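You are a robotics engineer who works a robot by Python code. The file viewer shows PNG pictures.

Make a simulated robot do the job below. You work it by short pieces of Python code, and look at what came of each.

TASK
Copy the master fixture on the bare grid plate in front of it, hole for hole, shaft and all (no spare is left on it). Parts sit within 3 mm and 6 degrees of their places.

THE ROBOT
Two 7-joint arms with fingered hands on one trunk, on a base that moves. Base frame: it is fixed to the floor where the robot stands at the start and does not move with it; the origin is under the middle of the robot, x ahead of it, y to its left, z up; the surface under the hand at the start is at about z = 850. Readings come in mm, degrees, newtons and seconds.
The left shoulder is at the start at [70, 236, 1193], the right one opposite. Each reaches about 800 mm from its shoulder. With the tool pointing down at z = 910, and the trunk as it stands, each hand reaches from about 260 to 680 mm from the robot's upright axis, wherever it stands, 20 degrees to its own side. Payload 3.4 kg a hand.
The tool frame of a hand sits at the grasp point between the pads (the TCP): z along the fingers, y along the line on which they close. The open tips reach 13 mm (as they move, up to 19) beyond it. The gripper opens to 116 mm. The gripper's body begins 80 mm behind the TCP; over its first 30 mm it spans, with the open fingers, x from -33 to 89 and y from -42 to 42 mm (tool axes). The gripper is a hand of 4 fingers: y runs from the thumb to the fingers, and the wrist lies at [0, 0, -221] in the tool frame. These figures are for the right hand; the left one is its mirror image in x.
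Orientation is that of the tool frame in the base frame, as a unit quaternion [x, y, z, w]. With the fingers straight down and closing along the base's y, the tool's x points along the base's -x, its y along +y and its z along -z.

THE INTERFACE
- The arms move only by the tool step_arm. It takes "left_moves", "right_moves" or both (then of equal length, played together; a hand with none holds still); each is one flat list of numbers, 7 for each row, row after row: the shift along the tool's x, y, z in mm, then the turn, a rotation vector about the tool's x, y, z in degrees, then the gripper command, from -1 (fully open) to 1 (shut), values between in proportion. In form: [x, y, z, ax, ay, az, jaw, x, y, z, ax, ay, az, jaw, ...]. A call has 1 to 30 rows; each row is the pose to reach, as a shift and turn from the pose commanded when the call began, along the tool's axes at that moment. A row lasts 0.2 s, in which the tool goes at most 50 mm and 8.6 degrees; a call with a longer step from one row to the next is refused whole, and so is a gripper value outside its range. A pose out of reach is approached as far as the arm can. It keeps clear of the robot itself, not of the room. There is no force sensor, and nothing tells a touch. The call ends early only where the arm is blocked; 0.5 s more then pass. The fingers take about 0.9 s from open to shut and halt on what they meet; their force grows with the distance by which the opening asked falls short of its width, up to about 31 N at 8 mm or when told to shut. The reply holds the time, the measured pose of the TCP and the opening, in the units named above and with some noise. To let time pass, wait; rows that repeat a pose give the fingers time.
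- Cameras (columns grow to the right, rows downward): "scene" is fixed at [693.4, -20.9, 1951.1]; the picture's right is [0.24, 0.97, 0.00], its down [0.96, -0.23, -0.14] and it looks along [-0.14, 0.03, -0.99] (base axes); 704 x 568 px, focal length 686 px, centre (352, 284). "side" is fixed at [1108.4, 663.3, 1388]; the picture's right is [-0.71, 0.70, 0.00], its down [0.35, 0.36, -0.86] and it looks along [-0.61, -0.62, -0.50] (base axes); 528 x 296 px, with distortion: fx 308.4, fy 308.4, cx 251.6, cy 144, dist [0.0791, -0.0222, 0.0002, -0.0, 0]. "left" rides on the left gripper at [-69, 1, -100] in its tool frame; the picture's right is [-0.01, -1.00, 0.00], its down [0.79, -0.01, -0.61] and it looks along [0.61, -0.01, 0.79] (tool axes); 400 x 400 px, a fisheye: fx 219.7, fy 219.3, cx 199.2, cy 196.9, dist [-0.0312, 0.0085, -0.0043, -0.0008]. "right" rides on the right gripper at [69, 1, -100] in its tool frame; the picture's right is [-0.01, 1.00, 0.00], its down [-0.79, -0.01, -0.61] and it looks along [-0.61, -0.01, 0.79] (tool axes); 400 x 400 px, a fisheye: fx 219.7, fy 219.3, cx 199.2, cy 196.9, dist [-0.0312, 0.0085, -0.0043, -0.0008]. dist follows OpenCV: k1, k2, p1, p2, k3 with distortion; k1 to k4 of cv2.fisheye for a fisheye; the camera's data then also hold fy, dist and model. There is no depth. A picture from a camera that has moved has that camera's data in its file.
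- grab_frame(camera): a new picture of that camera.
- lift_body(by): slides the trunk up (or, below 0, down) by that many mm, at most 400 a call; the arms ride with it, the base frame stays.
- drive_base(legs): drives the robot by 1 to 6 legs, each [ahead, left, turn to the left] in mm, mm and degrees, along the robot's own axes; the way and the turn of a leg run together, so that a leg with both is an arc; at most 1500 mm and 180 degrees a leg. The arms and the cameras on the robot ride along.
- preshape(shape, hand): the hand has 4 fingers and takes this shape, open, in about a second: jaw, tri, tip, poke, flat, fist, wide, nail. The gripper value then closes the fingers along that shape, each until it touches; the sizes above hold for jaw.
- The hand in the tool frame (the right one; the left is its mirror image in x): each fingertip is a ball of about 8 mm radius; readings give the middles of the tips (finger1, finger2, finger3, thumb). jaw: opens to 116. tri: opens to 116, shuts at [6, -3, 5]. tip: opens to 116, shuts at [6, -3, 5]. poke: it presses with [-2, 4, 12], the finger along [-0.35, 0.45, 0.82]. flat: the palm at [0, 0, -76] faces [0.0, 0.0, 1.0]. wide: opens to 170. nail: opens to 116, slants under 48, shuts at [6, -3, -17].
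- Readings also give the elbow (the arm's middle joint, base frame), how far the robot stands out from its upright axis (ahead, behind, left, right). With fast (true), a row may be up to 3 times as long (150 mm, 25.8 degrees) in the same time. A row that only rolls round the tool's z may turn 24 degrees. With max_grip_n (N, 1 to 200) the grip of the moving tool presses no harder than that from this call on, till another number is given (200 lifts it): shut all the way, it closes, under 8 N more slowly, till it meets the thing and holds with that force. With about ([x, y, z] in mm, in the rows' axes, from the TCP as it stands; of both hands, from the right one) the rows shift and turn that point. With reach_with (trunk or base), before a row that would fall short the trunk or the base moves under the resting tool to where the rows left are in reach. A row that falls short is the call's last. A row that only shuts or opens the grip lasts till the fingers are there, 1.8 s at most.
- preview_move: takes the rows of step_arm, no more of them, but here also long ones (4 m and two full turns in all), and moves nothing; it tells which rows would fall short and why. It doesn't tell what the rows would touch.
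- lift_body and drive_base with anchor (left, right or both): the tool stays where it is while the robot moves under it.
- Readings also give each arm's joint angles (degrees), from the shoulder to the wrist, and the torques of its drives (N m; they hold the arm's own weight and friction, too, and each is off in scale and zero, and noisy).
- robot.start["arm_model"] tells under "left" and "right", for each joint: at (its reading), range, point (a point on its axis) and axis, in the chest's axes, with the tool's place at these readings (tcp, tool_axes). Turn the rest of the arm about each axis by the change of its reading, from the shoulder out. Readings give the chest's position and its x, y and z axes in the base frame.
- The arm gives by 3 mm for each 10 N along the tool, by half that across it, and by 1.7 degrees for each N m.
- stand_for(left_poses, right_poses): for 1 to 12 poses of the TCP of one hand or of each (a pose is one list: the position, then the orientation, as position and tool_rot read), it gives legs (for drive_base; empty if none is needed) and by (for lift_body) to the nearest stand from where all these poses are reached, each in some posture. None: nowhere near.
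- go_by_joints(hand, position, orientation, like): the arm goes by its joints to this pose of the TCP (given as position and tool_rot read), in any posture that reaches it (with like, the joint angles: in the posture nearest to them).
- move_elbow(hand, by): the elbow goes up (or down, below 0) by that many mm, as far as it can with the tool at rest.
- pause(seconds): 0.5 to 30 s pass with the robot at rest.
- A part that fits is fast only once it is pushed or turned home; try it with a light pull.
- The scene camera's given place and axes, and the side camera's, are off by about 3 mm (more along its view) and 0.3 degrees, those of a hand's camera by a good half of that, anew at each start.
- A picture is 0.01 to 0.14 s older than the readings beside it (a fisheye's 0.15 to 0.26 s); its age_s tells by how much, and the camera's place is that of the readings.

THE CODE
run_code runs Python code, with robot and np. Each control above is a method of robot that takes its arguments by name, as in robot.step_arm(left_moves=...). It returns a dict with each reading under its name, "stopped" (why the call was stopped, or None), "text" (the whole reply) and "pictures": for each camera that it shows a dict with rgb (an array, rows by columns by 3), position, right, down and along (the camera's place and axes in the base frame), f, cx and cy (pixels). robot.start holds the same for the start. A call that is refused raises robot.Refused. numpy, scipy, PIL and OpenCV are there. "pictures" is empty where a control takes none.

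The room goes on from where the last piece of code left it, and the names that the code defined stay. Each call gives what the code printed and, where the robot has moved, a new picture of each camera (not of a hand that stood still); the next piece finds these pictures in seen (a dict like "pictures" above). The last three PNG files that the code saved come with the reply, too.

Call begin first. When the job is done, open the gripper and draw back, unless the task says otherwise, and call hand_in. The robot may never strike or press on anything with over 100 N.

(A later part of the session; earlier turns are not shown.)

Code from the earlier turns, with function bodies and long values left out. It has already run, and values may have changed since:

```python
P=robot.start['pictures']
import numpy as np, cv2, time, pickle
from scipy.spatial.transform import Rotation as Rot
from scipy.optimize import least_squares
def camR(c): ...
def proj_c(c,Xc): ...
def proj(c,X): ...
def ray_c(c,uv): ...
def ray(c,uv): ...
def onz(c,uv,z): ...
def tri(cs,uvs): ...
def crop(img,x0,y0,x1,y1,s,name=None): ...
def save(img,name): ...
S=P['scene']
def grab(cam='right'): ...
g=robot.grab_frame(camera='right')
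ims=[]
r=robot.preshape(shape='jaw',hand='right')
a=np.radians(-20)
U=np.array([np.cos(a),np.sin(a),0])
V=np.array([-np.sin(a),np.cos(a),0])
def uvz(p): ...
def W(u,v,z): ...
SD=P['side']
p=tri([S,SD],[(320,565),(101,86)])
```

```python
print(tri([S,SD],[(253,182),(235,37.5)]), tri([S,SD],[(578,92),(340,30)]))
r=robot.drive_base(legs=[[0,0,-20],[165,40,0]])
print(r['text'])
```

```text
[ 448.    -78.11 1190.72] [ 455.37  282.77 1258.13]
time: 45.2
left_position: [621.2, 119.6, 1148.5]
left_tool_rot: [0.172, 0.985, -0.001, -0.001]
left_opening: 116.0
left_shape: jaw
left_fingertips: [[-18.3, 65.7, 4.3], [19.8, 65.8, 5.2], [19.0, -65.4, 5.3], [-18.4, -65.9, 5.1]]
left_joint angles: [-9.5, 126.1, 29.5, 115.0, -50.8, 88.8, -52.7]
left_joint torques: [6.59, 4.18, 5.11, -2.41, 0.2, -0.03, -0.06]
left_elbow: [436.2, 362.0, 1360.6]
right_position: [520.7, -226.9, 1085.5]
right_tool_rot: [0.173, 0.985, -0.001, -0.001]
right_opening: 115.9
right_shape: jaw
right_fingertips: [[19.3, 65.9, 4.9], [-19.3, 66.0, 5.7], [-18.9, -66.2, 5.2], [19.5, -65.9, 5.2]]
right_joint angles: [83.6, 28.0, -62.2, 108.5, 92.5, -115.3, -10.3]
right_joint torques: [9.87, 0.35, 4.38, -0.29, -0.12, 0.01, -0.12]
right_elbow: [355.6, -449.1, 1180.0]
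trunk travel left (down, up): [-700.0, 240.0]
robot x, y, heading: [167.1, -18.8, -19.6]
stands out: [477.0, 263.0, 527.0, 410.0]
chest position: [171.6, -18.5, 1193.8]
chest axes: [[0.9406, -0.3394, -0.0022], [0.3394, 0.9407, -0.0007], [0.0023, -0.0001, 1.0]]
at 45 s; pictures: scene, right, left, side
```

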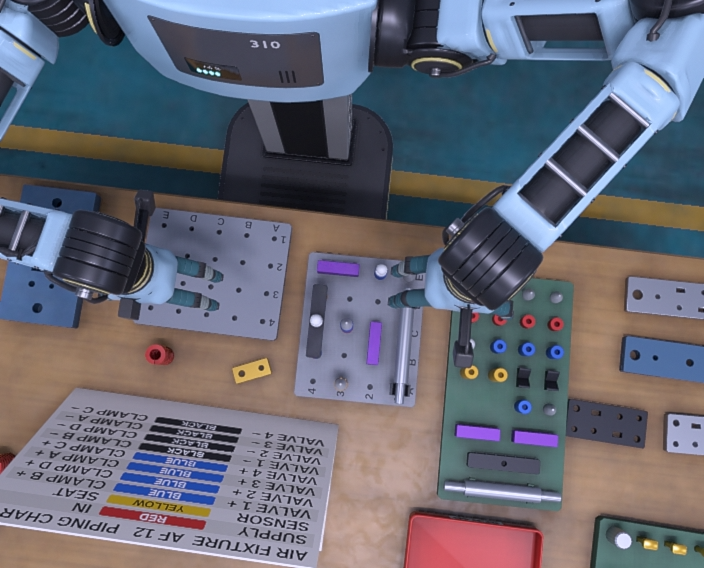

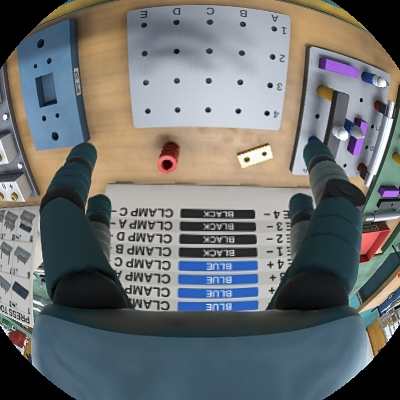

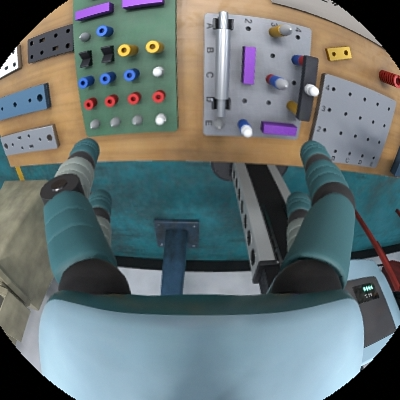

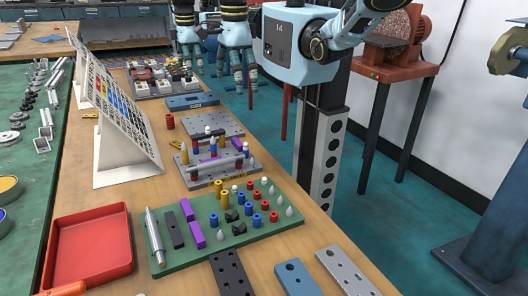

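```python
lib2 = r'''
_a=np.radians(-20); U=np.array([np.cos(_a),np.sin(_a),0]); V=np.array([-np.sin(_a),np.cos(_a),0]); Z=np.array([0,0,1.])
TB=np.array([U,V,Z]).T
def uvz(p): return np.array(p,float)@TB
def W(u,v=None,z=None):
    if v is None: u,v,z=u
    return TB@np.array([u,v,z],float)
SG={'left':-1,'right':1}
def ori(hand,az,tilt=0,roll=0):
    # az: table azimuth from TCP to the camera; tilt>0: hand leans to the camera side
    c=W(np.cos(np.radians(az)),np.sin(np.radians(az)),0); t=np.radians(tilt)
    z=-Z*np.cos(t)-c*np.sin(t); cs=c*np.cos(t)-Z*np.sin(t)
    x=cs*SG[hand]; y=np.cross(z,x)
    R=np.array([x,y,z]).T
    return R@Rot.from_rotvec([np.radians(roll),0,0]).as_matrix()
JAW={'left':-1.0,'right':-1.0}
ST={}
def upd(r):
    ST['r']=r
    if r.get('stopped'): print('STOPPED:',r['stopped'])
    return r
def pose(hand):
    r=ST['r']; return np.array(r[hand+'_position'],float), Rot.from_quat(r[hand+'_tool_rot']).as_matrix()
def wait(s=0.5): return upd(robot.pause(seconds=s))
def grab(cam): return robot.grab_frame(camera=cam)['pictures'][cam]
def jawv(mm): return float(np.clip(1-2*mm/116.,-1,1))
def rows_rel(dp,rv,jaw,step=25.,astep=7.,ease=True,nmin=1):
    n=max(nmin,int(np.ceil(max(np.linalg.norm(dp)/step,np.linalg.norm(rv)/astep))))
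    if ease and n>=3:
        n+=2; w=np.ones(n); w[0]=w[-1]=0.35; w[1]=w[-2]=0.7; s=np.cumsum(w)/w.sum()
    else: s=np.arange(1,n+1)/n
    return [list(dp*k)+list(rv*k)+[jaw] for k in s]
def send(hand,rows,**kw):
    return upd(robot.step_arm(**{hand+'_moves':[float(x) for row in rows for x in row]},**kw))
def delta(hand,p,R):
    p0,R0=pose(hand)
    return R0.T@(p-p0), np.degrees(Rot.from_matrix(R0.T@R).as_rotvec())
def goto(hand,p,R,step=30.,astep=7.5,it=1,tol=0.4,verbose=False,**kw):
    p=np.array(p,float)
    for k in range(it+3):
        dp,rv=delta(hand,p,R)
        if k>0 and ((np.linalg.norm(dp)<tol and np.linalg.norm(rv)<0.25) or (k>it and np.linalg.norm(dp)<8 and np.linalg.norm(rv)<3)): break
        rows=rows_rel(dp,rv,JAW[hand],step,astep)
        r=send(hand,rows[:30],**kw)
        if r.get('stopped'): return False
        if 'short' in r['text']: print([l for l in r['text'].split('\n') if 'short' in l]); return False
    dp,rv=delta(hand,p,R)
    if verbose: print('goto err',dp,rv)
    return True
def preview(hand,p,R):
    dp,rv=delta(hand,np.array(p,float),R)
    rows=rows_rel(dp,rv,JAW[hand],40,8.5,ease=False)
    if len(rows)>30: rows=[list(dp*k)+list(rv*k)+[JAW[hand]] for k in np.arange(1,31)/30]
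    return robot.preview_move(**{hand+'_moves':[float(x) for row in rows for x in row]})
def shift(hand,d,step=10.,**kw):
    # shift by d (table axes), relative to the commanded pose
    p0,R0=pose(hand)
    return send(hand,rows_rel(R0.T@W(d),np.zeros(3),JAW[hand],step,ease=False),**kw)
def setjaw(hand,mm,n=3,**kw):
    JAW[hand]=jawv(mm); return send(hand,[[0]*6+[JAW[hand]]]*n,**kw)
def info(hand):
    r=ST['r']; p,R=pose(hand)
    print(hand,'uvz',uvz(p),'open',r[hand+'_opening'],'joints',r[hand+'_joint angles'],'elbow',uvz(r[hand+'_elbow']).round())
'''
open('lib2.py','w').write(lib2); exec(lib2)
for i in range(4):
    wait(0.5); c=grab('left'); print(pose('left')[0],ST['r']['left_tool_rot'],c['position'],c['along'].tolist(),c['right'].tolist())
info('left');info('right')
print(pose('left')[1]); print(ori('left',0))
for nm,p,az,t in [('master',(590,230,1050),0,0),('plate',(520,0,1000),0,0),('plate90',(520,0,1000),90,0),('tray180',(560,450,1000),170,0),('tray-90',(560,450,1000),-90,0),('tray90',(560,450,1000),90,0)]:
    print(nm,preview('left',W(p),ori('left',az,t))['text'])
```

```text
[ 621.1  119.6 1148.6] [0.172, 0.985, -0.001, -0.001] [ 686.9   97.3 1249.9] [-0.5743, 0.2, -0.7938] [-0.3301, -0.944, 0.001]
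[ 621.3  119.6 1148.5] [0.172, 0.985, -0.001, -0.001] [ 687.    97.2 1249.8] [-0.5745, 0.2001, -0.7936] [-0.3301, -0.944, 0.0008]
[ 621.3  119.6 1148.5] [0.172, 0.985, -0.001, -0.001] [ 687.1   97.2 1249.8] [-0.5745, 0.2, -0.7936] [-0.33, -0.944, 0.0009]
[ 621.3  119.6 1148.5] [0.172, 0.985, -0.001, -0.001] [ 687.1   97.2 1249.8] [-0.5745, 0.2001, -0.7936] [-0.33, -0.944, 0.0009]
left uvz [ 542.93  324.88 1148.5 ] open 116.0 joints [-9.5, 126.1, 29.5, 115.0, -50.8, 88.8, -52.7] elbow [ 286.  489. 1361.]
right uvz [ 566.96  -35.   1085.4 ] open 115.9 joints [83.6, 28.0, -62.2, 108.5, 92.5, -115.3, -10.3] elbow [ 488. -300. 1180.]
[[-0.94  0.34 -0.  ]
 [ 0.34  0.94 -0.  ]
 [ 0.   -0.   -1.  ]]
[[-0.94  0.34  0.  ]
 [ 0.34  0.94  0.  ]
 [ 0.    0.   -1.  ]]
master every row is in reach
left fingertips at the last pose, as now bent (base frame): [[674.0, 70.0, 1046.0], [638.0, 83.0, 1046.0], [593.0, -41.0, 1046.0], [629.0, -54.0, 1046.0]]
plate left hand would fall short: row 7, 8, 9 (row 7: joint 1, 2 at its end (1 is at the shoulder); short by 38.0 mm and 0.0 degrees; the last pose is in reach with the trunk moved by 200.0 mm; with reach_with the robot looks for a place from which the rows are in reach)
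left fingertips at the last pose, as now bent (base frame): [[529.0, -123.0, 995.0], [494.0, -110.0, 995.0], [449.0, -234.0, 995.0], [484.0, -247.0, 995.0]]
plate90 left hand would fall short: row 8, 9, 10, 11 (row 8: joint 1, 2 at its end (1 is at the shoulder); short by 20.0 mm and 5.0 degrees; the last pose is in reach with the trunk moved by 200.0 mm; with reach_with the robot looks for a place from which the rows are in reach)
left fingertips at the last pose, as now bent (base frame): [[433.0, -138.0, 995.0], [421.0, -173.0, 995.0], [545.0, -218.0, 995.0], [558.0, -183.0, 995.0]]
tray180 every row is in reach
left fingertips at the last pose, as now bent (base frame): [[631.0, 184.0, 996.0], [664.0, 165.0, 996.0], [730.0, 279.0, 996.0], [697.0, 298.0, 996.0]]
tray-90 every row is in reach
left fingertips at the last pose, as now bent (base frame): [[736.0, 191.0, 996.0], [749.0, 227.0, 996.0], [625.0, 272.0, 996.0], [612.0, 236.0, 996.0]]
tray90 every row is in reach
left fingertips at the last pose, as now bent (base frame): [[625.0, 272.0, 996.0], [612.0, 236.0, 996.0], [736.0, 191.0, 996.0], [749.0, 227.0, 996.0]]
at 47 s; pictures: scene, side
```

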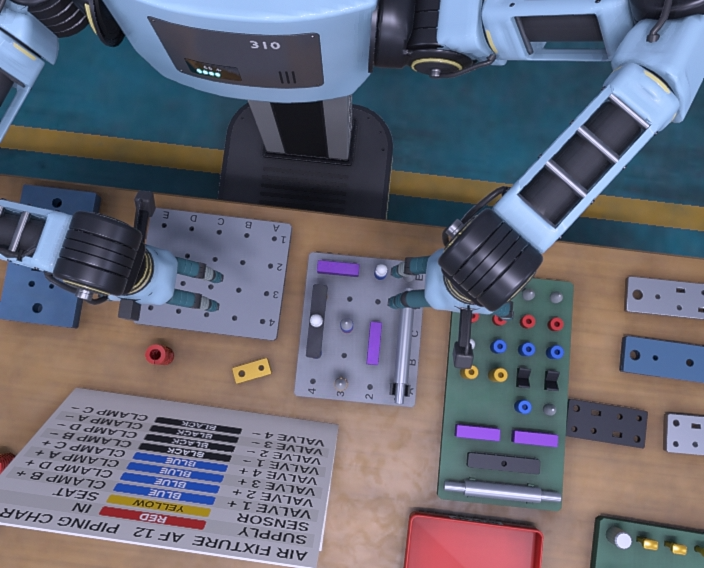

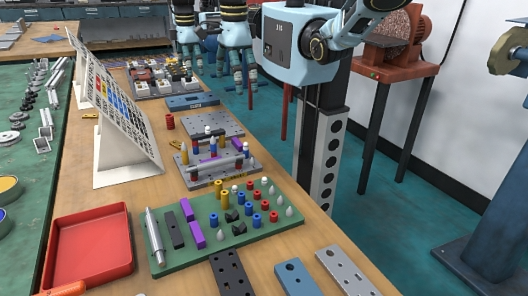

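```python
DATA=[]
def snap(hand,tag=''):
    wait(0.5); c=grab(hand); r=ST['r']
    d=dict(hand=hand,tag=tag,c=c,r={k:v for k,v in r.items() if k not in('pictures','text')})
    DATA.append(d); return d
ims=[]
for p,az,t in [((540,-25,1020),180,0),((540,-25,960),180,0),((520,-60,950),180,15),((510,0,950),225,0),((510,-30,960),270,0),((510,-30,940),270,20),((510,-30,960),180,-15),((510,-30,960),135,0),((510,-30,960),90,0)]:
    pv=preview('right',W(p),ori('right',az,t))['text']
    if 'every row' not in pv: print(p,az,t,pv); continue
    goto('right',W(p),ori('right',az,t),it=0,verbose=True); d=snap('right','plate'); info('right')
    p0,R0=pose('right'); print('   cam in tool',R0.T@(d['c']['position']-p0))
    ims.append(d['c']['rgb'])
while len(ims)%3: ims.append(ims[0]*0)
save(np.vstack([np.hstack(ims[i:i+3]) for i in range(0,len(ims),3)]),'a.png')
```

```text
goto err [-0.91 -0.18  2.3 ] [-0.13 -0.09  0.08]
right uvz [ 539.1   -24.81 1022.4 ] open 115.9 joints [85.1, 32.7, -76.3, 117.3, 91.4, -101.7, -5.7] elbow [ 481. -318. 1181.]
   cam in tool [ 67.77   0.08 -98.89]
goto err [ 0.94 -0.96 -1.01] [ 0.36  0.05 -0.39]
right uvz [540.82 -24.29 959.  ] open 115.9 joints [80.7, 34.1, -82.9, 118.0, 83.9, -94.8, -6.4] elbow [ 473. -326. 1156.]
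   cam in tool [  67.6    -0.24 -100.36]
goto err [0.57 0.66 0.47] [0.01 0.05 0.26]
right uvz [519.95 -60.51 950.4 ] open 115.9 joints [80.2, 44.4, -87.2, 137.6, 67.1, -93.2, 2.0] elbow [ 449. -364. 1156.]
   cam in tool [  69.4     1.21 -100.01]
goto err [-0.66 -0.34 -0.2 ] [ 0.14 -0.09  0.07]
right uvz [509.23  -0.35 949.8 ] open 115.9 joints [82.4, 29.8, -87.1, 120.9, 83.9, -92.6, -44.0] elbow [ 483. -305. 1163.]
   cam in tool [ 68.07   0.66 -99.9 ]
goto err [0.59 1.83 1.1 ] [ 0.12  0.23 -0.11]
right uvz [511.86 -29.51 961.  ] open 115.9 joints [83.6, 36.3, -85.9, 124.5, 85.8, -92.9, -91.7] elbow [ 473. -331. 1170.]
   cam in tool [ 67.65  -0.21 -99.27]
goto err [-1.25 -1.32  0.35] [-0.18 -0.36  0.45]
right uvz [508.69 -31.31 940.  ] open 115.9 joints [73.4, 53.2, -82.7, 131.6, 82.6, -72.7, -103.1] elbow [ 414. -399. 1143.]
   cam in tool [ 68.3   0.4 -98.5]
goto err [ 0.2  -1.38 -0.99] [ 0.29  0.01 -0.07]
right uvz [509.94 -28.62 959.  ] open 115.9 joints [81.3, 33.6, -84.2, 112.4, 98.4, -96.2, -10.3] elbow [ 475. -322. 1157.]
   cam in tool [ 67.68   0.29 -99.89]
goto err [ 0.82  0.8  -0.41] [-0.07  0.32 -0.25]
right uvz [509.95 -31.27 959.6 ] open 115.9 joints [83.1, 36.4, -86.3, 125.1, 85.0, -93.0, 43.7] elbow [ 471. -333. 1171.]
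   cam in tool [  68.13    1.31 -101.19]
goto err [ 0.35 -0.15  0.6 ] [0.09 0.07 0.05]
right uvz [510.22 -30.85 960.2 ] open 115.9 joints [84.0, 36.2, -86.7, 124.7, 85.8, -92.6, 88.3] elbow [ 470. -335. 1170.]
   cam in tool [ 69.33   1.34 -99.42]
at 69 s; pictures: scene, right, side, a.png
```

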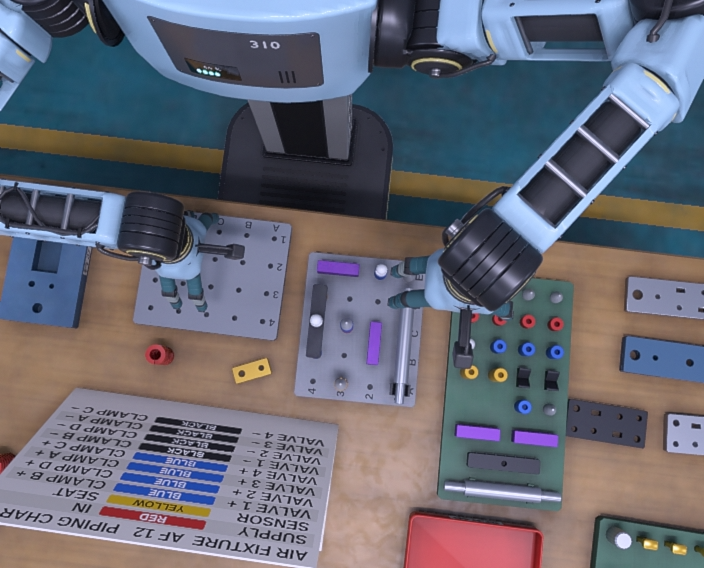

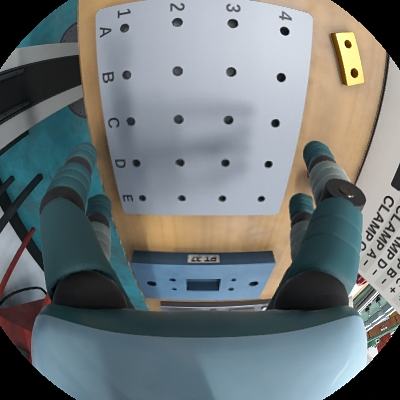

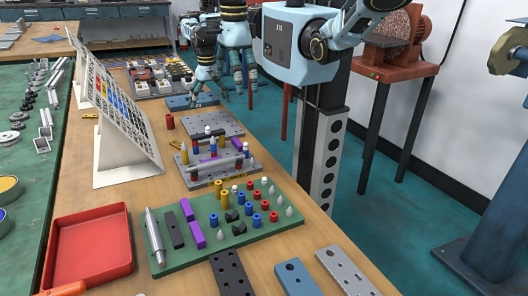

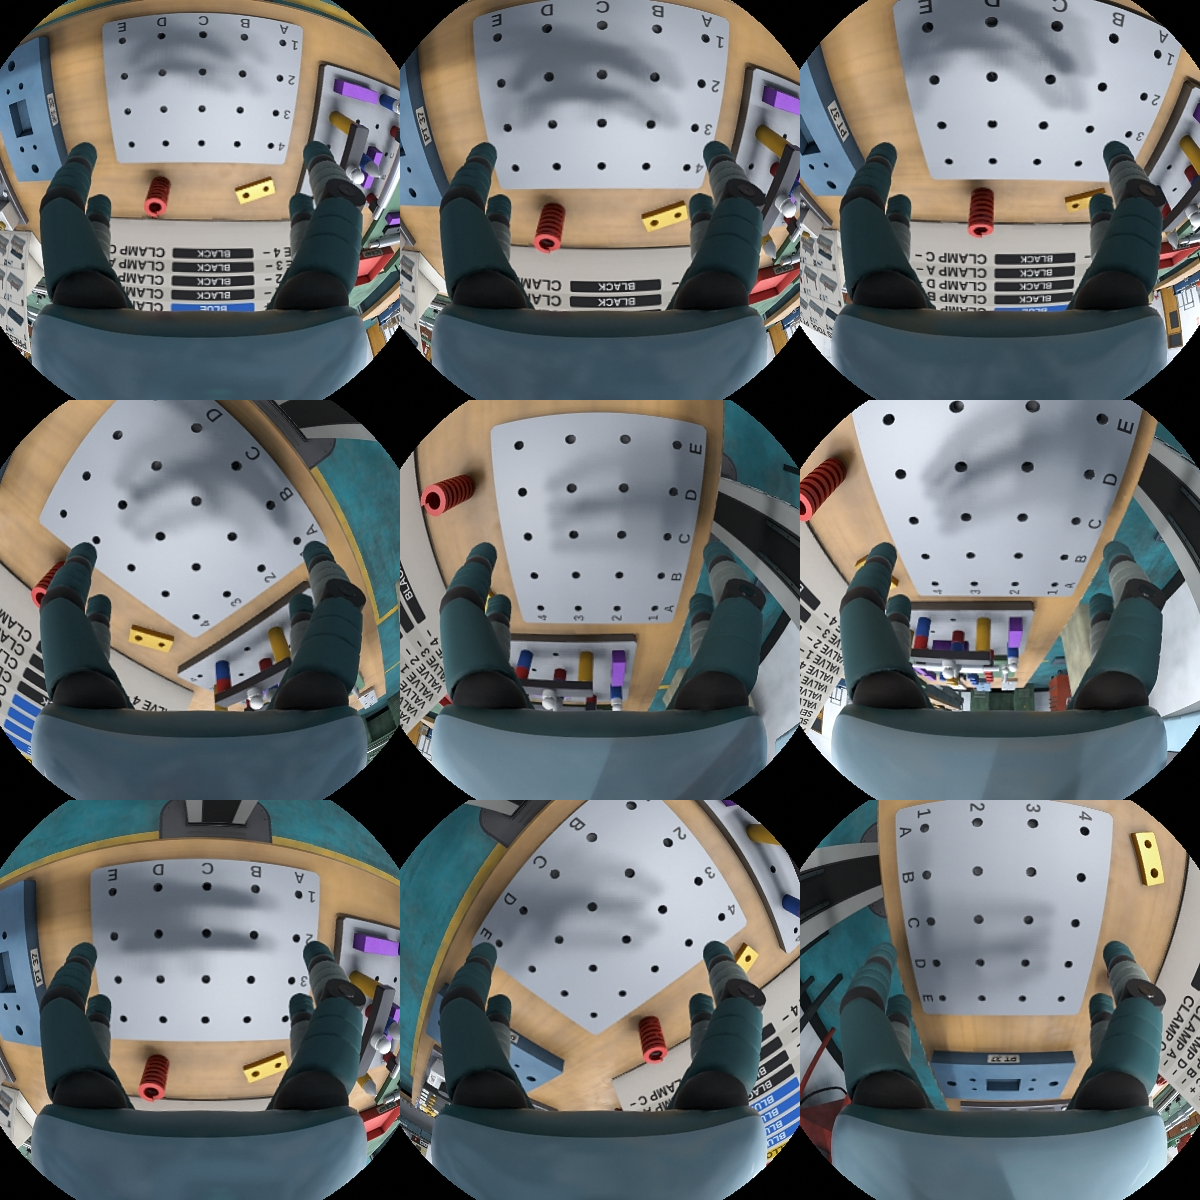

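```python
lib3 = r'''
from scipy import ndimage as ndi
def rectify(c,center,half,res=0.25,img=None,ax=None,ay=None):
    # top view of plane through center; rows along +ax (default U), columns along +ay (default V)
    ax=U if ax is None else ax; ay=V if ay is None else ay
    hx,hy=(half,half) if np.isscalar(half) else half
    gx=np.arange(-hx,hx+1e-6,res); gy=np.arange(-hy,hy+1e-6,res)
    X=np.array(center,float)+gx[:,None,None]*ax+gy[None,:,None]*ay
    uv=proj(c,X.reshape(-1,3)).reshape(len(gx),len(gy),2).astype(np.float32)
    img=c['rgb'] if img is None else img
    return cv2.remap(img,uv[...,0]-PXO,uv[...,1]-PXO,cv2.INTER_CUBIC)
PXO=0.0
def find_hole(c,X,rad=4.0,search=8,res=0.25):
    half=search+rad+3
    uv=proj(c,X)[0]; H,Wd=c['rgb'].shape[:2]
    if not(8<uv[0]<Wd-8 and 8<uv[1]<H-8): return None
    g=rectify(c,X,half,res).astype(np.float32).mean(2); n=g.shape[0]
    k=int((rad+3)/res); yy,xx=np.mgrid[-k:k+1,-k:k+1]*res; rr=np.hypot(xx,yy)
    T=np.clip((rr-rad)/1.2+0.5,0,1).astype(np.float32)
    m=cv2.matchTemplate(g,T,cv2.TM_CCOEFF_NORMED); iy,ix=np.unravel_index(m.argmax(),m.shape)
    if m.max()<0.8: return None
    cy,cx=iy+k,ix+k
    for _ in range(2):
        th=np.arange(48)*2*np.pi/48; rs=np.arange(rad-2.2,rad+2.6,0.1)
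        pr=ndi.map_coordinates(g,[cy+np.sin(th)[:,None]*rs/res,cx+np.cos(th)[:,None]*rs/res],order=1,mode='nearest')
        d=ndi.gaussian_filter1d(pr,2,axis=1,order=1); d=np.clip(d-0.4*d.max(1,keepdims=True),0,None)+1e-9
        re=(d*rs).sum(1)/d.sum(1)
        A=np.c_[np.ones(48),np.cos(th),np.sin(th)]; s=np.linalg.lstsq(A,re,rcond=None)[0]
        cx+=s[1]/res; cy+=s[2]/res
    Xn=np.array(X)+(cy*res-half)*U+(cx*res-half)*V
    return dict(X=Xn,uv=proj(c,Xn)[0],r=s[0],score=m.max(),rms=np.std(re-A@s))
def grid(pl):
    # pl: u,v,z of A1, yaw deg, pitch
    a=np.radians(pl[3]); e1=W(np.cos(a),np.sin(a),0); e2=W(np.sin(a),-np.cos(a),0); o=W(pl[:3]); p=pl[4] if len(pl)>4 else 45.
    return {L+str(j+1):o+e1*p*j+e2*p*i for i,L in enumerate('ABCDE') for j in range(4)}
def fixcam(c,m):
    # m: mount correction in camera axes (mm, deg)
    R=camR(c); R=Rot.from_matrix(R).as_matrix(); R2=R@Rot.from_rotvec(np.radians(m[3:6])).as_matrix()
    c2=dict(c); c2['position']=c['position']+R@m[:3]; c2['right'],c2['down'],c2['along']=R2.T
    return c2
def setcam(c,p,R):
    c2=dict(c); c2['position']=np.array(p); c2['right'],c2['down'],c2['along']=R.T; return c2
'''
open('lib3.py','w').write(lib3); exec(lib3)
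pl0=[445.5,66.5,862,0.5,45]
G=grid(pl0)
for d in DATA:
    d['h']={}
    for k,X in G.items():
        h=find_hole(d['c'],X)
        if h and h['rms']<0.3: d['h'][k]=h
    print(len(d['h']),np.mean([uvz(h['X']-G[k]) for k,h in d['h'].items()],0),np.mean([h['r'] for h in d['h'].values()]))
def resid(x,ds,camf):
    G=grid(list(x[:4])+[45]); out=[]
    for d in ds:
        c=fixcam(camf(d),x[4:10]); ks=list(d['h'])
        out.append((proj(c,[G[k] for k in ks])-np.array([d['h'][k]['uv'] for k in ks])).ravel())
    return np.concatenate(out)
def cam_from_tcp(d):
    h=d['hand']; p=np.array(d['r'][h+'_position']); R=Rot.from_quat(d['r'][h+'_tool_rot']).as_matrix(); s=SG[h]
    Rc=Rot.from_matrix(np.array([[-0.01*1,s*1.0,0],[-0.79*s,-0.01,-0.61],[-0.61*s,-0.01,0.79]]).T).as_matrix()
    return setcam(d['c'],p+R@[69*s,1,-100],R@Rc)
for nm,f in [('cam',lambda d:d['c']),('tcp',cam_from_tcp)]:
    s=least_squares(resid,np.r_[pl0[:4],np.zeros(6)],args=(DATA,f),loss='soft_l1',f_scale=0.5)
    print(nm,s.x,'rms px',np.sqrt(np.mean(s.fun**2)))
    if nm=='cam': xs=s.x
G=grid(list(xs[:4])+[45])
for d in DATA:
    c=fixcam(d['c'],xs[4:]); ks=list(d['h'])
    f=lambda m:(proj(fixcam(c,m),[G[k] for k in ks])-np.array([d['h'][k]['uv'] for k in ks])).ravel()
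    s=least_squares(f,np.zeros(6)); print(s.x,np.sqrt(np.mean(f(np.zeros(6))**2)).round(2),np.sqrt(np.mean(s.fun**2)).round(2))
```

```text
20 [-0.51  0.11  0.  ] 4.189615031047656
20 [0.41 1.11 0.  ] 4.352336319619676
19 [-0.38  2.8   0.  ] 4.272885385873735
19 [0.76 0.73 0.  ] 4.276193027473631
20 [0.88 1.43 0.  ] 4.210440020491749
18 [-0.03  1.93  0.  ] 4.198098339274536
20 [0.38 1.   0.  ] 4.239324456436
19 [1.6  0.73 0.  ] 4.293170531377722
20 [0.47 0.72 0.  ] 4.280648181246445
cam [447.69  68.76 863.82  -0.7   -2.12  -1.21   4.04  -0.05   0.5    0.12] rms px 0.4422613359243324
tcp [446.79  68.31 865.21  -0.41  -1.55   0.2    3.54   0.31   0.54  -0.43] rms px 0.32848169683870015
[ 2.58 -0.04 -0.74 -0.1  -0.39 -0.18] 0.36 0.07
[ 1.97 -0.56  0.57  0.08 -0.46 -0.24] 0.48 0.08
[ 0.92  0.   -0.01 -0.16 -0.39 -0.13] 0.59 0.09
[ 1.87  0.51  0.15  0.15 -0.44 -0.31] 0.21 0.07
[ 2.01  0.63 -0.75  0.12 -0.29 -0.25] 0.54 0.11
[ 0.8   0.21 -0.33  0.03 -0.3  -0.17] 0.33 0.1
[ 2.05  0.8   0.46  0.07 -0.44 -0.27] 0.46 0.07
[ 1.11 -0.36  0.49  0.1  -0.39 -0.2 ] 0.59 0.08
[ 1.55  0.95  0.12  0.25 -0.31 -0.27] 0.19 0.09
at 69 s; pictures: none, as the robot has not moved
```

```python
def pnp(c,Xs,uvs,prior=None):
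    def f(m):
        e=(proj(fixcam(c,m),Xs)-uvs).ravel()/0.12
        return e if prior is None else np.r_[e,m[:3]/prior[0],m[3:]/prior[1]]
    s=least_squares(f,np.zeros(6),loss='soft_l1',f_scale=2); return fixcam(c,s.x),s.x,np.sqrt(np.mean(s.fun[:2*len(Xs)]**2))*0.12
def bundle(ds,camf,sp=0.6,sr=0.15,freepitch=True,x0=None):
    n=len(ds); cams=[camf(d) for d in ds]
    def f(x):
        G=grid(x[:5]); out=[[(x[4]-45)/(1 if freepitch else 0.001)]]
        for i,d in enumerate(ds):
            e=x[11+6*i:17+6*i]; c=fixcam(fixcam(cams[i],e),x[5:11]); ks=list(d['h'])
            out+= [(proj(c,[G[k] for k in ks])-np.array([d['h'][k]['uv'] for k in ks])).ravel()/0.1, e[:3]/sp, e[3:]/sr]
        return np.concatenate(out)
    s=least_squares(f,np.r_[pl0,np.zeros(6+6*n)])
    cov=np.linalg.inv(s.jac.T@s.jac); return s.x,np.sqrt(np.diag(cov))
for nm,f in [('cam',lambda d:d['c']),('tcp',cam_from_tcp)]:
  for fp in (True,False):
    x,sd=bundle(DATA,f,freepitch=fp); print(nm,x[:11],'\n sd',sd[:11]); 
  print(x[11:].reshape(-1,6), x[11:].reshape(-1,6).std(0))
```

```text
cam [449.    68.79 865.93  -1.19  44.77   0.01   0.09   3.42   0.02  -0.18   0.27] 
 sd [0.72 0.82 1.47 0.28 0.31 0.41 0.91 1.34 0.05 0.19 0.22]
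cam [448.69  69.3  865.5   -1.2   45.     0.02   0.18   2.81   0.02  -0.19   0.28] 
 sd [0.59 0.42 1.35 0.28 0.   0.41 0.91 1.04 0.05 0.19 0.22]
[[ 0.57  0.03 -0.59 -0.09  0.03  0.08]
 [ 0.12 -0.73  0.58  0.02 -0.06  0.01]
 [-0.49 -0.08  0.11 -0.2  -0.1   0.02]
 [ 0.01  0.29  0.18  0.06 -0.05 -0.07]
 [ 0.31  0.22 -0.87  0.04  0.09 -0.01]
 [-0.61  0.22 -0.02 -0.04 -0.03 -0.06]
 [ 0.25  0.15  0.17 -0.    0.06  0.03]
 [-0.3  -0.59  0.45  0.05 -0.02  0.03]
 [ 0.14  0.49 -0.01  0.15  0.08 -0.03]] [0.37 0.39 0.44 0.1  0.06 0.04]
tcp [447.66  68.44 867.18  -0.84  45.    -1.04   1.45   2.03   0.29   0.19  -0.13] 
 sd [0.72 0.82 1.47 0.29 0.31 0.41 0.92 1.33 0.05 0.19 0.22]
tcp [447.66  68.43 867.19  -0.84  45.    -1.04   1.44   2.05   0.29   0.19  -0.13] 
 sd [0.58 0.42 1.35 0.28 0.   0.41 0.91 1.03 0.05 0.19 0.22]
[[ 0.12 -0.32  0.15 -0.05 -0.05  0.06]
 [-0.65 -0.01  0.31 -0.04  0.03 -0.14]
 [-0.21 -0.42 -0.55 -0.2  -0.04  0.02]
 [ 0.37  0.12 -0.2   0.12 -0.06 -0.04]
 [ 0.16  0.19 -0.34  0.15  0.05 -0.03]
 [-0.32 -0.23  1.05 -0.11  0.02  0.1 ]
 [-0.06  0.07  0.1   0.09  0.03 -0.01]
 [-0.    0.55 -0.5  -0.07  0.03  0.  ]
 [ 0.61  0.06 -0.02  0.11 -0.02  0.04]] [0.35 0.28 0.46 0.11 0.04 0.06]
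at 69 s; pictures: none, as the robot has not moved
```

```python
ims=[]
for p,az,t in [((530,20,980),180,0),((580,80,985),270,10),((580,110,945),270,35),((580,190,1000),270,0),((560,200,1000),180,10)]:
    pv=preview('right',W(p),ori('right',az,t))['text']
    if 'every row' not in pv: print(p,az,t,pv); continue
    if p[1]>150 and pose('left')[0]@V<400:
        goto('left',W(560,470,1080),ori('left',0,0),it=0); info('left')
    if p[1]>150: 
        p0=uvz(pose('right')[0]); 
        if p0[2]<990: goto('right',W(p0[0],p0[1],1000),pose('right')[1],it=0)
    goto('right',W(p),ori('right',az,t),it=0,verbose=True); d=snap('right','master'); info('right')
    ims.append(d['c']['rgb'])
print(len(ims))
save(np.hstack([crop(i,50,0,350,320,2.5) for i in ims[1:3]]),'a.png')
if len(ims)>3: save(np.hstack([crop(i,50,0,350,320,2.5) for i in ims[3:]]),'b.png')
```

```text
goto err [ 0.01 -2.64  0.61] [-0.15 -0.21 -0.15]
right uvz [529.93  22.61 980.6 ] open 115.9 joints [85.8, 24.4, -85.2, 113.6, 87.8, -94.4, -0.6] elbow [ 496. -280. 1181.]
goto err [-1.64 -0.48 -0.31] [-0.1   0.15  0.07]
right uvz [579.59  78.25 984.4 ] open 115.9 joints [84.7, 18.7, -83.3, 100.2, 87.2, -85.8, -98.8] elbow [ 501. -258. 1176.]
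goto err [1.7  1.43 1.87] [ 0.16  0.07 -0.04]
right uvz [581.4  110.41 947.5 ] open 115.9 joints [70.7, 29.3, -80.8, 106.3, 83.5, -60.3, -107.2] elbow [ 479. -302. 1116.]
left uvz [ 559.42  467.85 1081.5 ] open 116.0 joints [-0.9, 105.9, 10.3, 106.7, -72.1, 94.1, -71.1] elbow [ 260.  539. 1275.]
goto err [ 3.51  1.71 -0.3 ] [0.19 0.13 0.21]
right uvz [581.82 193.46 999.7 ] open 115.9 joints [90.8, -13.6, -86.5, 65.2, 89.4, -92.9, -101.3] elbow [ 493. -103. 1206.]
goto err [0.05 2.39 0.91] [-0.    0.01 -0.23]
right uvz [ 560.09  197.9  1001.  ] open 115.9 joints [93.3, -12.5, -87.9, 78.2, 82.7, -92.0, 0.7] elbow [ 494. -110. 1208.]
5
at 89 s; pictures: scene, right, left, side, a.png, b.png
```

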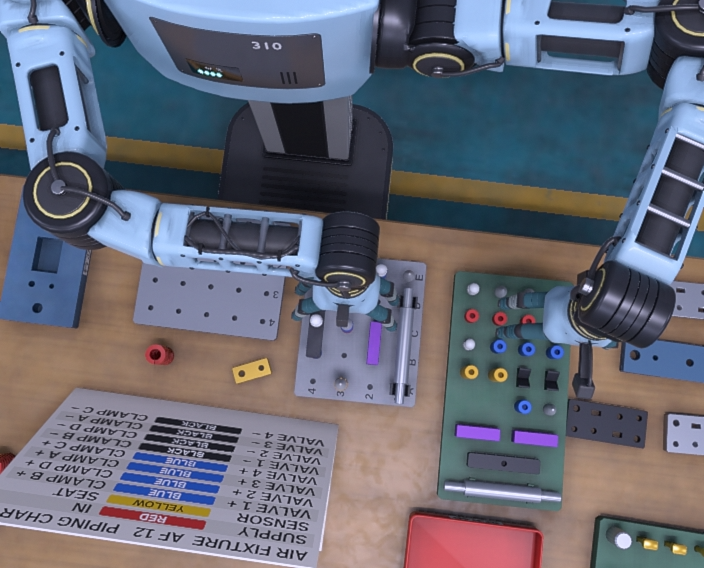

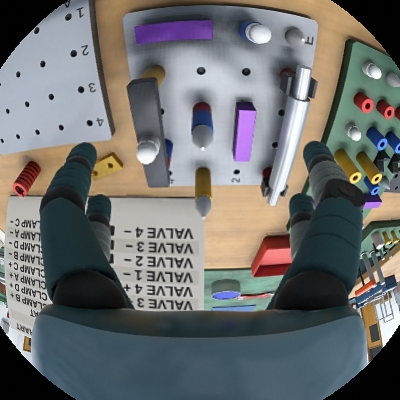

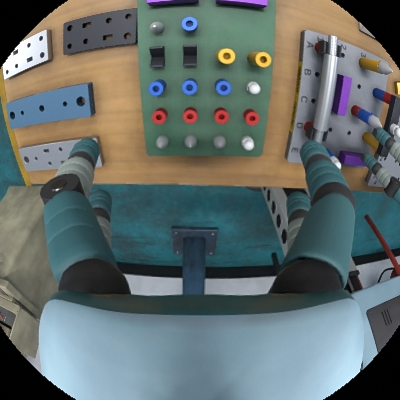

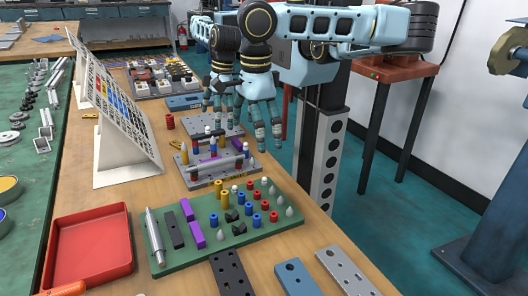

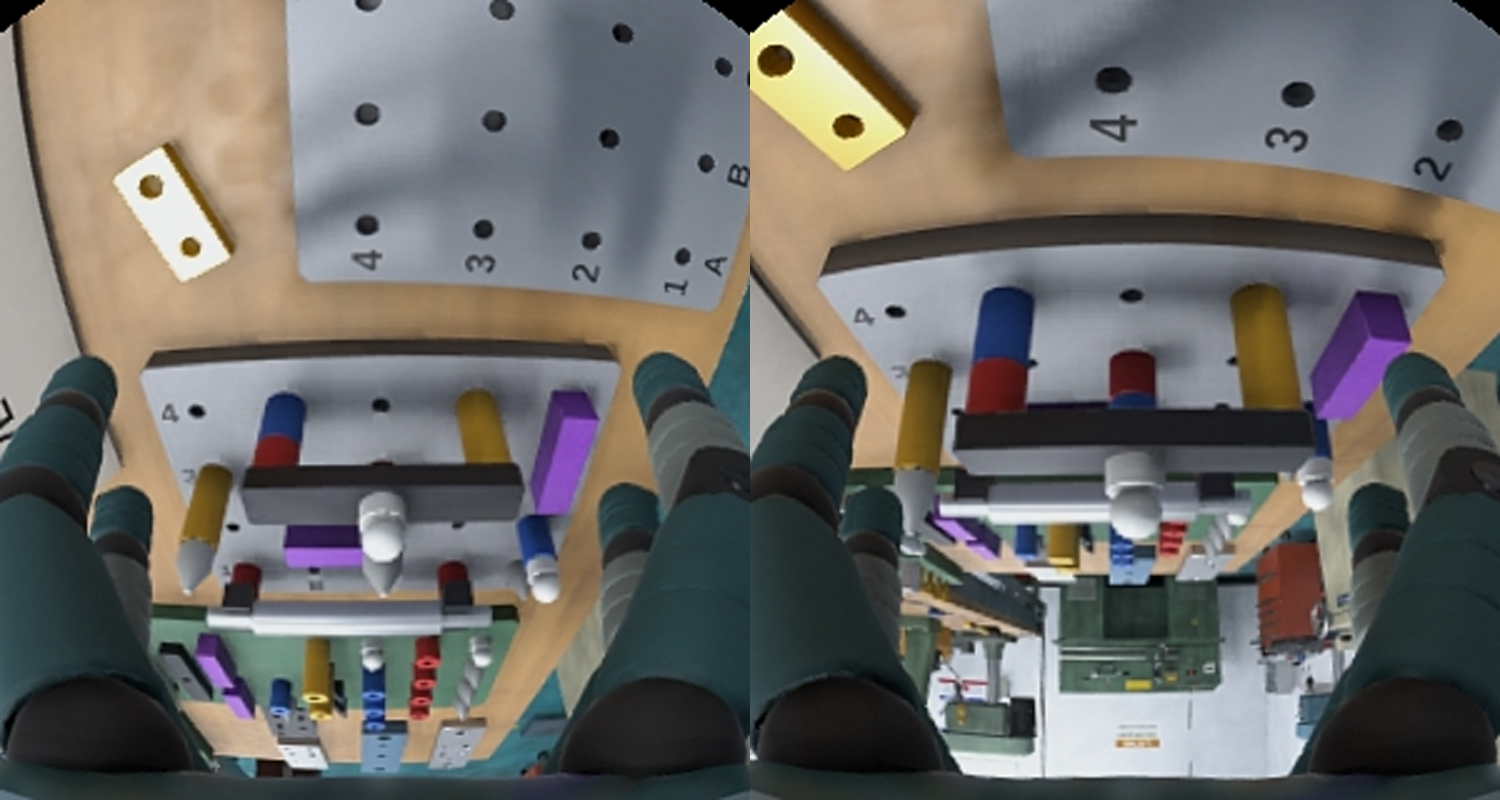

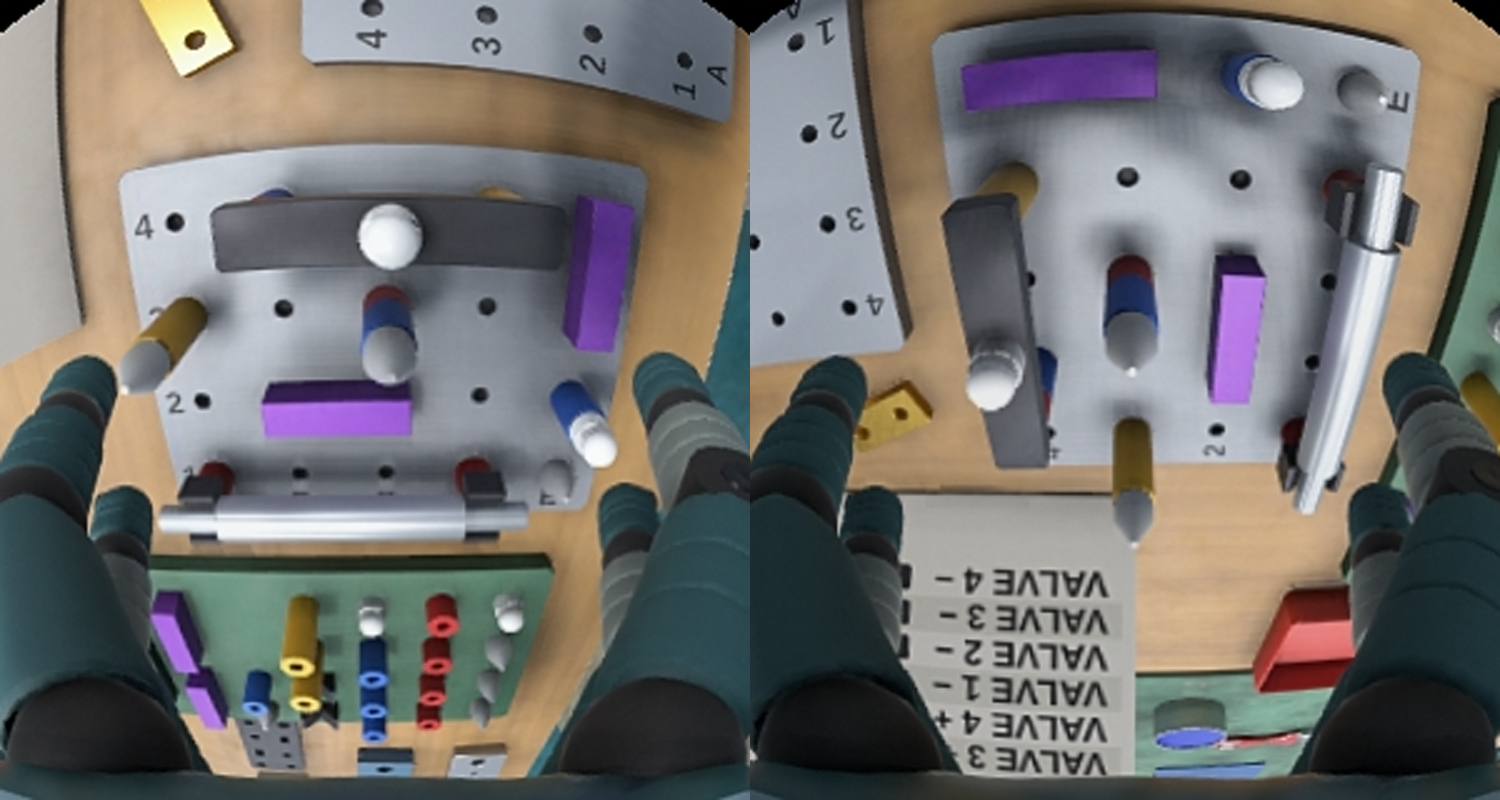

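```python
goto('right',W(520,-60,1030),ori('right',200,10),it=0)
goto('right',W(500,-300,1050),ori('right',250,10),it=0); info('right')
lib4=r'''
AM=robot.start['arm_model']
def fk(hand,q):
    m=AM[hand]; R=np.eye(3); t=np.zeros(3); pts=[]
    for i in range(7):
        a=np.array(m['axis'][i]); a=a/np.linalg.norm(a); p=np.array(m['point'][i])
        pts.append(R@p+t)
        Ri=Rot.from_rotvec(a*np.radians(q[i]-m['at'][i])).as_matrix()
        t=R@(p-Ri@p)+t; R=R@Ri
    return R@np.array(m['tcp'])+t, R@np.array(m['tool_axes']).T, pts
def chest():
    r=ST['r']; return np.array(r['chest position']), np.array(r['chest axes']).T
def ik(hand,p,R,q0,dz=0,w=0.02):
    cp,cR=chest(); cp=cp+[0,0,dz]; pc=cR.T@(p-cp); Rc=cR.T@R; rg=np.array(AM[hand]['range'])
    def f(q):
        a,b,_=fk(hand,q); return np.r_[a-pc,300*Rot.from_matrix(b.T@Rc).as_rotvec(),w*(q-q0)]
    s=least_squares(f,np.clip(q0,rg[:,0]+1,rg[:,1]-1),bounds=(rg[:,0],rg[:,1]))
    return s.x,np.linalg.norm(s.fun[:6]),uvz(cR@fk(hand,s.x)[2][3]+cp)
'''
open('lib4.py','w').write(lib4); exec(lib4)
cp,cR=chest()
for h in ('left','right'):
    print(cR@fk(h,ST['r'][h+'_joint angles'])[0]+cp,pose(h)[0])
for q0 in ([70,30,-80,110,85,-90,0],[70,30,-80,110,-95,90,0],[70,30,80,110,85,90,0]):
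  print(q0)
  for dz in (0,80):
    for p,az in [((450,-112,900),180),((580,-112,900),180),((450,68,900),180),((495,520,900),180),((680,520,900),180),((760,460,900),180),((500,450,1020),180)]:
        q,e,el=ik('left',W(p),ori('left',az),np.array(q0,float),dz); print('  ',dz,p,q.round(),round(e,1),el.round())
```

```text
right uvz [ 499.88 -301.83 1048.5 ] open 115.9 joints [84.3, 99.4, -68.8, 129.7, 107.0, -93.4, -127.9] elbow [ 215. -469. 1202.]
[ 683.06  248.16 1082.79] [ 685.7  248.1 1083.1]
[ 364.08 -454.36 1048.4 ] [ 366.5 -454.6 1048.5]
[70, 30, -80, 110, 85, -90, 0]
   0 (450, -112, 900) [ 73. -12. -91.  90.  74. -93.  11.] 0.0 [ 483.  191. 1114.]
   0 (580, -112, 900) [ 77. -15. -88.  62.  76. -89. -13.] 0.0 [ 483.  177. 1134.]
   0 (450, 68, 900) [ 71.  26. -89. 127.  72. -95.  10.] 0.0 [ 476.  371. 1106.]
   0 (495, 520, 900) [ 70. 103. -85. 114.  88. -75. -79.] 0.0 [ 203.  549. 1203.]
   0 (680, 520, 900) [ 73.  63. -77.  66.  84. -85. -87.] 0.0 [ 377.  507. 1152.]
   0 (760, 460, 900) [ 79.  39. -80.  39.  82. -85. -91.] 0.0 [ 458.  428. 1151.]
   0 (500, 450, 1020) [ 82.  99. -72. 124.  96. -97. -65.] 0.0 [ 215.  550. 1201.]
   80 (450, -112, 900) [ 65. -12. -97.  84.  66. -86.   8.] 0.0 [ 467.  190. 1155.]
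   80 (580, -112, 900) [ 69. -18. -93.  53.  72. -81. -17.] 0.0 [ 467.  165. 1178.]
   80 (450, 68, 900) [ 63.  26. -97. 121.  60. -87.   7.] 0.0 [ 462.  371. 1151.]
   80 (495, 520, 900) [ 62.  96. -91. 108.  84. -61. -77.] 0.0 [ 231.  551. 1270.]
   80 (680, 520, 900) [ 66.  58. -80.  59.  84. -75. -90.] 0.0 [ 388.  493. 1205.]
   80 (760, 460, 900) [ 72.  29. -80.  21.  84. -76. -99.] 0.2 [ 474.  385. 1198.]
   80 (500, 450, 1020) [ 73. 100. -80. 124.  89. -83. -65.] 0.0 [ 215.  550. 1280.]
[70, 30, -80, 110, -95, 90, 0]
   0 (450, -112, 900) [  40.  -18.  -68.   88. -145.  115.  172.] 10.9 [ 404.  167. 1005.]
   0 (580, -112, 900) [  66.  -17.  -73.   62. -122.   98.  163.] 0.0 [ 467.  170. 1092.]
   0 (450, 68, 900) [  38.   22.  -63.  127. -129.  115.  172.] 18.9 [405. 354. 991.]
   0 (495, 520, 900) [ 70. 103. -86. 114. -92.  75. 101.] 0.0 [ 203.  549. 1202.]
   0 (680, 520, 900) [ 71.  62. -73.  66. -98.  86.  93.] 0.0 [ 377.  506. 1147.]
   0 (760, 460, 900) [  77.   39.  -76.   39. -101.   86.   89.] 0.0 [ 458.  427. 1146.]
   0 (500, 450, 1020) [-14.  72.  33. 124. -95. 115. 115.] 0.1 [ 238.  541. 1116.]
   80 (450, -112, 900) [  33.  -15.  -72.   84. -152.  107.  169.] 0.0 [ 379.  178. 1058.]
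   80 (580, -112, 900) [  58.  -19.  -78.   53. -127.   89.  159.] 0.0 [ 449.  162. 1144.]
   80 (450, 68, 900) [  17.   16.  -58.  121. -154.  115.  157.] 0.0 [ 327.  327. 1017.]
   80 (495, 520, 900) [ 63.  96. -92. 108. -96.  61. 103.] 0.0 [ 230.  551. 1269.]
   80 (680, 520, 900) [ 63.  58. -76.  59. -98.  76.  90.] 0.0 [ 387.  492. 1200.]
   80 (760, 460, 900) [ 72.  29. -78.  20. -98.  76.  81.] 0.1 [ 475.  384. 1197.]
   80 (500, 450, 1020) [ -13.   56.   25.  124. -114.  115.  107.] 0.0 [ 225.  509. 1124.]
[70, 30, 80, 110, 85, 90, 0]
   0 (450, -112, 900) [126. -23. 147. 144.  92.  77. -14.] 403.5 [ 455.  184. 1322.]
   0 (580, -112, 900) [ 79. -23. 147.   2.  49.  88. 110.] 199.3 [ 481.  184. 1118.]
   0 (450, 68, 900) [132. -23. 147. 144.  89.  65. -10.] 250.2 [ 441.  184. 1343.]
   0 (495, 520, 900) [ 75. -19.  90. 114. 105.  92.  -5.] 0.0 [ 491.  215. 1120.]
   0 (680, 520, 900) [ 80.  -7.  88.  66. 100.  87.  30.] 0.0 [ 503.  272. 1143.]
   0 (760, 460, 900) [82. -2. 88. 39. 97. 85. 52.] 0.0 [ 504.  297. 1151.]
   0 (500, 450, 1020) [ 72. -23.  64. 120.  95. 115.  -3.] 19.7 [ 486.  193. 1122.]
   80 (450, -112, 900) [ 61. -23. 147.   2.  47.  79. 106.] 260.1 [ 446.  184. 1124.]
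   80 (580, -112, 900) [ 69. -23. 147.   2.  45.  76. 107.] 185.9 [ 464.  184. 1154.]
   80 (450, 68, 900) [106. -23. 147. 122.  99.  66.  -4.] 251.6 [ 487.  184. 1317.]
   80 (495, 520, 900) [ 71. -18.  99. 108. 112.  82.  -3.] 0.0 [ 485.  220. 1176.]
   80 (680, 520, 900) [ 74.  -4.  93.  59. 102.  78.  33.] 0.0 [ 495.  287. 1190.]
   80 (760, 460, 900) [74.  8. 90. 20. 97. 76. 61.] 0.1 [ 489.  341. 1198.]
   80 (500, 450, 1020) [123. -23. 125. 124.  74.  58.   3.] 0.0 [ 461.  191. 1397.]
at 95 s; pictures: scene, right, side
```

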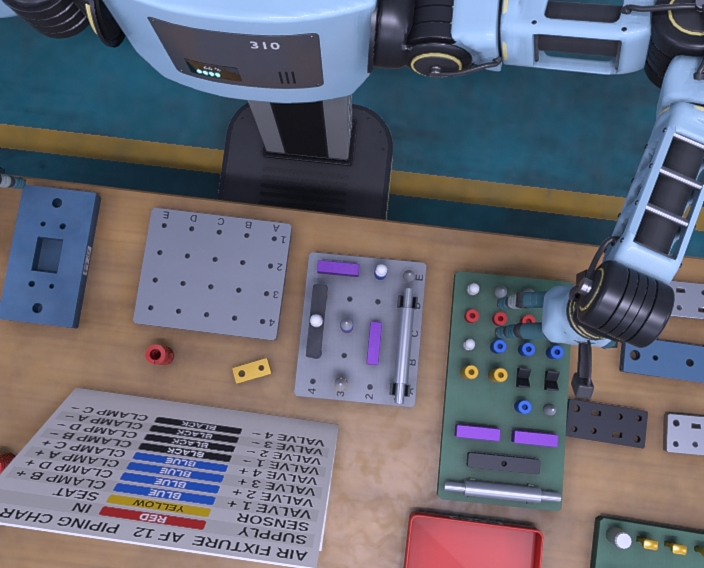

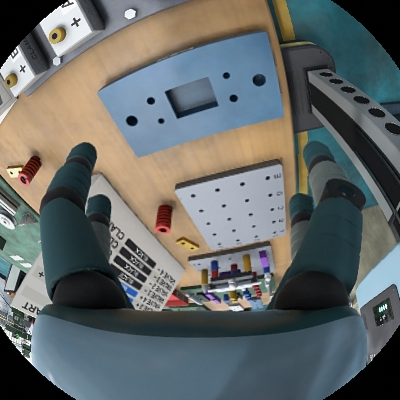

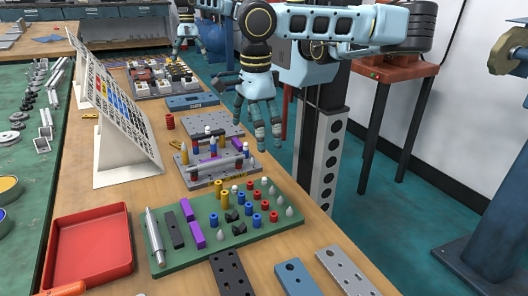

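```python
goto('left',W(580,430,1130),ori('left',0,0),it=0); info('left')
p=W(580,400,1100); R=ori('left',180)
q,e,el=ik('left',p,R,np.array([85,70,-70,110,90,-100,-60.])); print(q,e,el)
try:
    r=upd(robot.go_by_joints(hand='left',position=p.tolist(),orientation=Rot.from_matrix(R).as_quat().tolist(),like=q.tolist())); info('left')
except robot.Refused as ex: print('refused',ex)
```

```text
left uvz [ 581.32  431.66 1128.9 ] open 116.0 joints [-10.7, 118.8, 21.4, 101.5, -60.7, 92.3, -70.2] elbow [ 288.  512. 1325.]
[  90.29   73.98  -66.74  106.5    97.2  -112.52  -56.16] 0.001630097794857766 [ 332.46  531.65 1201.77]
left uvz [ 578.98  400.37 1099.  ] open 116.0 joints [82.2, 73.8, -58.2, 107.6, 95.7, -113.8, -55.6] elbow [ 333.  532. 1195.]
at 101 s; pictures: scene, left, side
```

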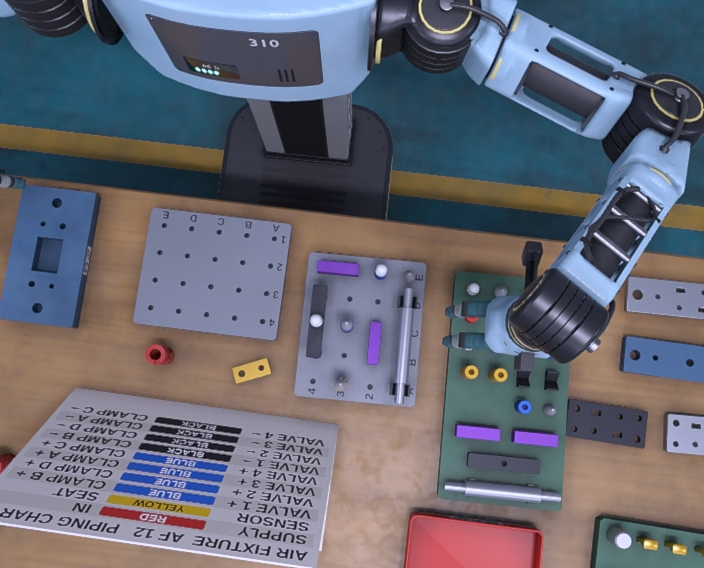

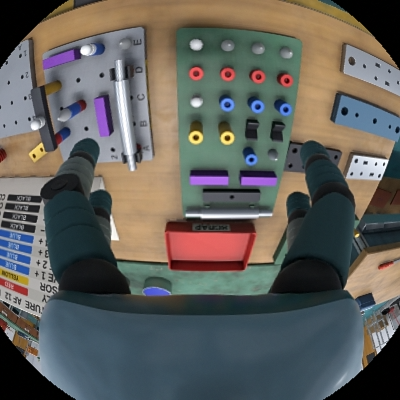

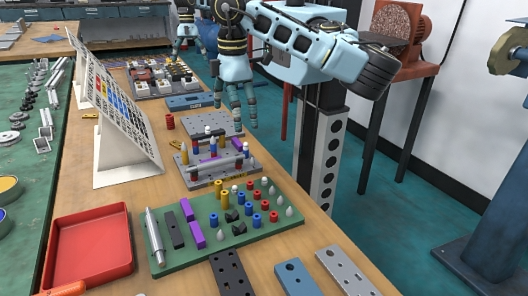

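```python
def views(hand,lst,tag):
    ims=[]
    for p,az,t in lst:
        pv=preview(hand,W(p),ori(hand,az,t))['text']
        if 'every row' not in pv: print(p,az,t,pv.split('\n')[0]); continue
        goto(hand,W(p),ori(hand,az,t),it=0); d=snap(hand,tag); d['az']=az; d['tilt']=t; print(len(DATA)-1,end=' '); info(hand)
        ims.append(d['c']['rgb'])
    return ims
def mosaic(ims,n,name):
    ims=list(ims)
    while len(ims)%n: ims.append(ims[0]*0)
    save(np.vstack([np.hstack(ims[i:i+n]) for i in range(0,len(ims),n)]),name)
ims=views('left',[((570,455,1000),180,0),((540,455,965),180,25),((640,455,965),180,0),((740,455,965),180,10),((700,455,965),270,0),((590,455,965),270,0),((590,430,965),270,30),((600,455,965),330,0)],'tray')
mosaic([crop(i,20,0,380,310,1.5) for i in ims],3,'a.png')
```

```text
14 left uvz [570.91 456.17 999.9 ] open 116.0 joints [70.4, 85.8, -64.3, 109.5, 90.4, -96.1, -66.7] elbow [ 279.  547. 1189.]
15 left uvz [540.86 453.64 965.7 ] open 116.0 joints [65.0, 113.2, -75.5, 134.2, 80.1, -54.0, -63.4] elbow [ 160.  539. 1233.]
16 left uvz [639.72 454.83 965.1 ] open 116.0 joints [69.9, 71.5, -67.1, 92.7, 83.4, -93.8, -70.7] elbow [ 341.  530. 1167.]
17 left uvz [738.84 454.4  964.3 ] open 116.0 joints [72.7, 57.2, -65.5, 72.6, 76.0, -86.9, -77.3] elbow [ 397.  492. 1157.]
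18 left uvz [701.78 456.24 966.3 ] open 116.0 joints [72.7, 57.7, -64.8, 73.1, 78.0, -96.9, 12.6] elbow [ 399.  496. 1155.]
19 left uvz [590.66 455.7  964.9 ] open 116.0 joints [62.9, 81.6, -61.8, 105.1, 86.5, -92.0, 22.5] elbow [ 296.  543. 1179.]
20 left uvz [588.86 430.25 964.4 ] open 116.0 joints [65.0, 67.0, -68.3, 115.2, 58.9, -113.4, 40.7] elbow [ 354.  516. 1148.]
21 left uvz [598.98 454.47 965.6 ] open 116.0 joints [60.1, 79.2, -57.7, 103.1, 85.1, -93.8, 81.8] elbow [ 303.  542. 1167.]
at 121 s; pictures: scene, left, side, a.png
```

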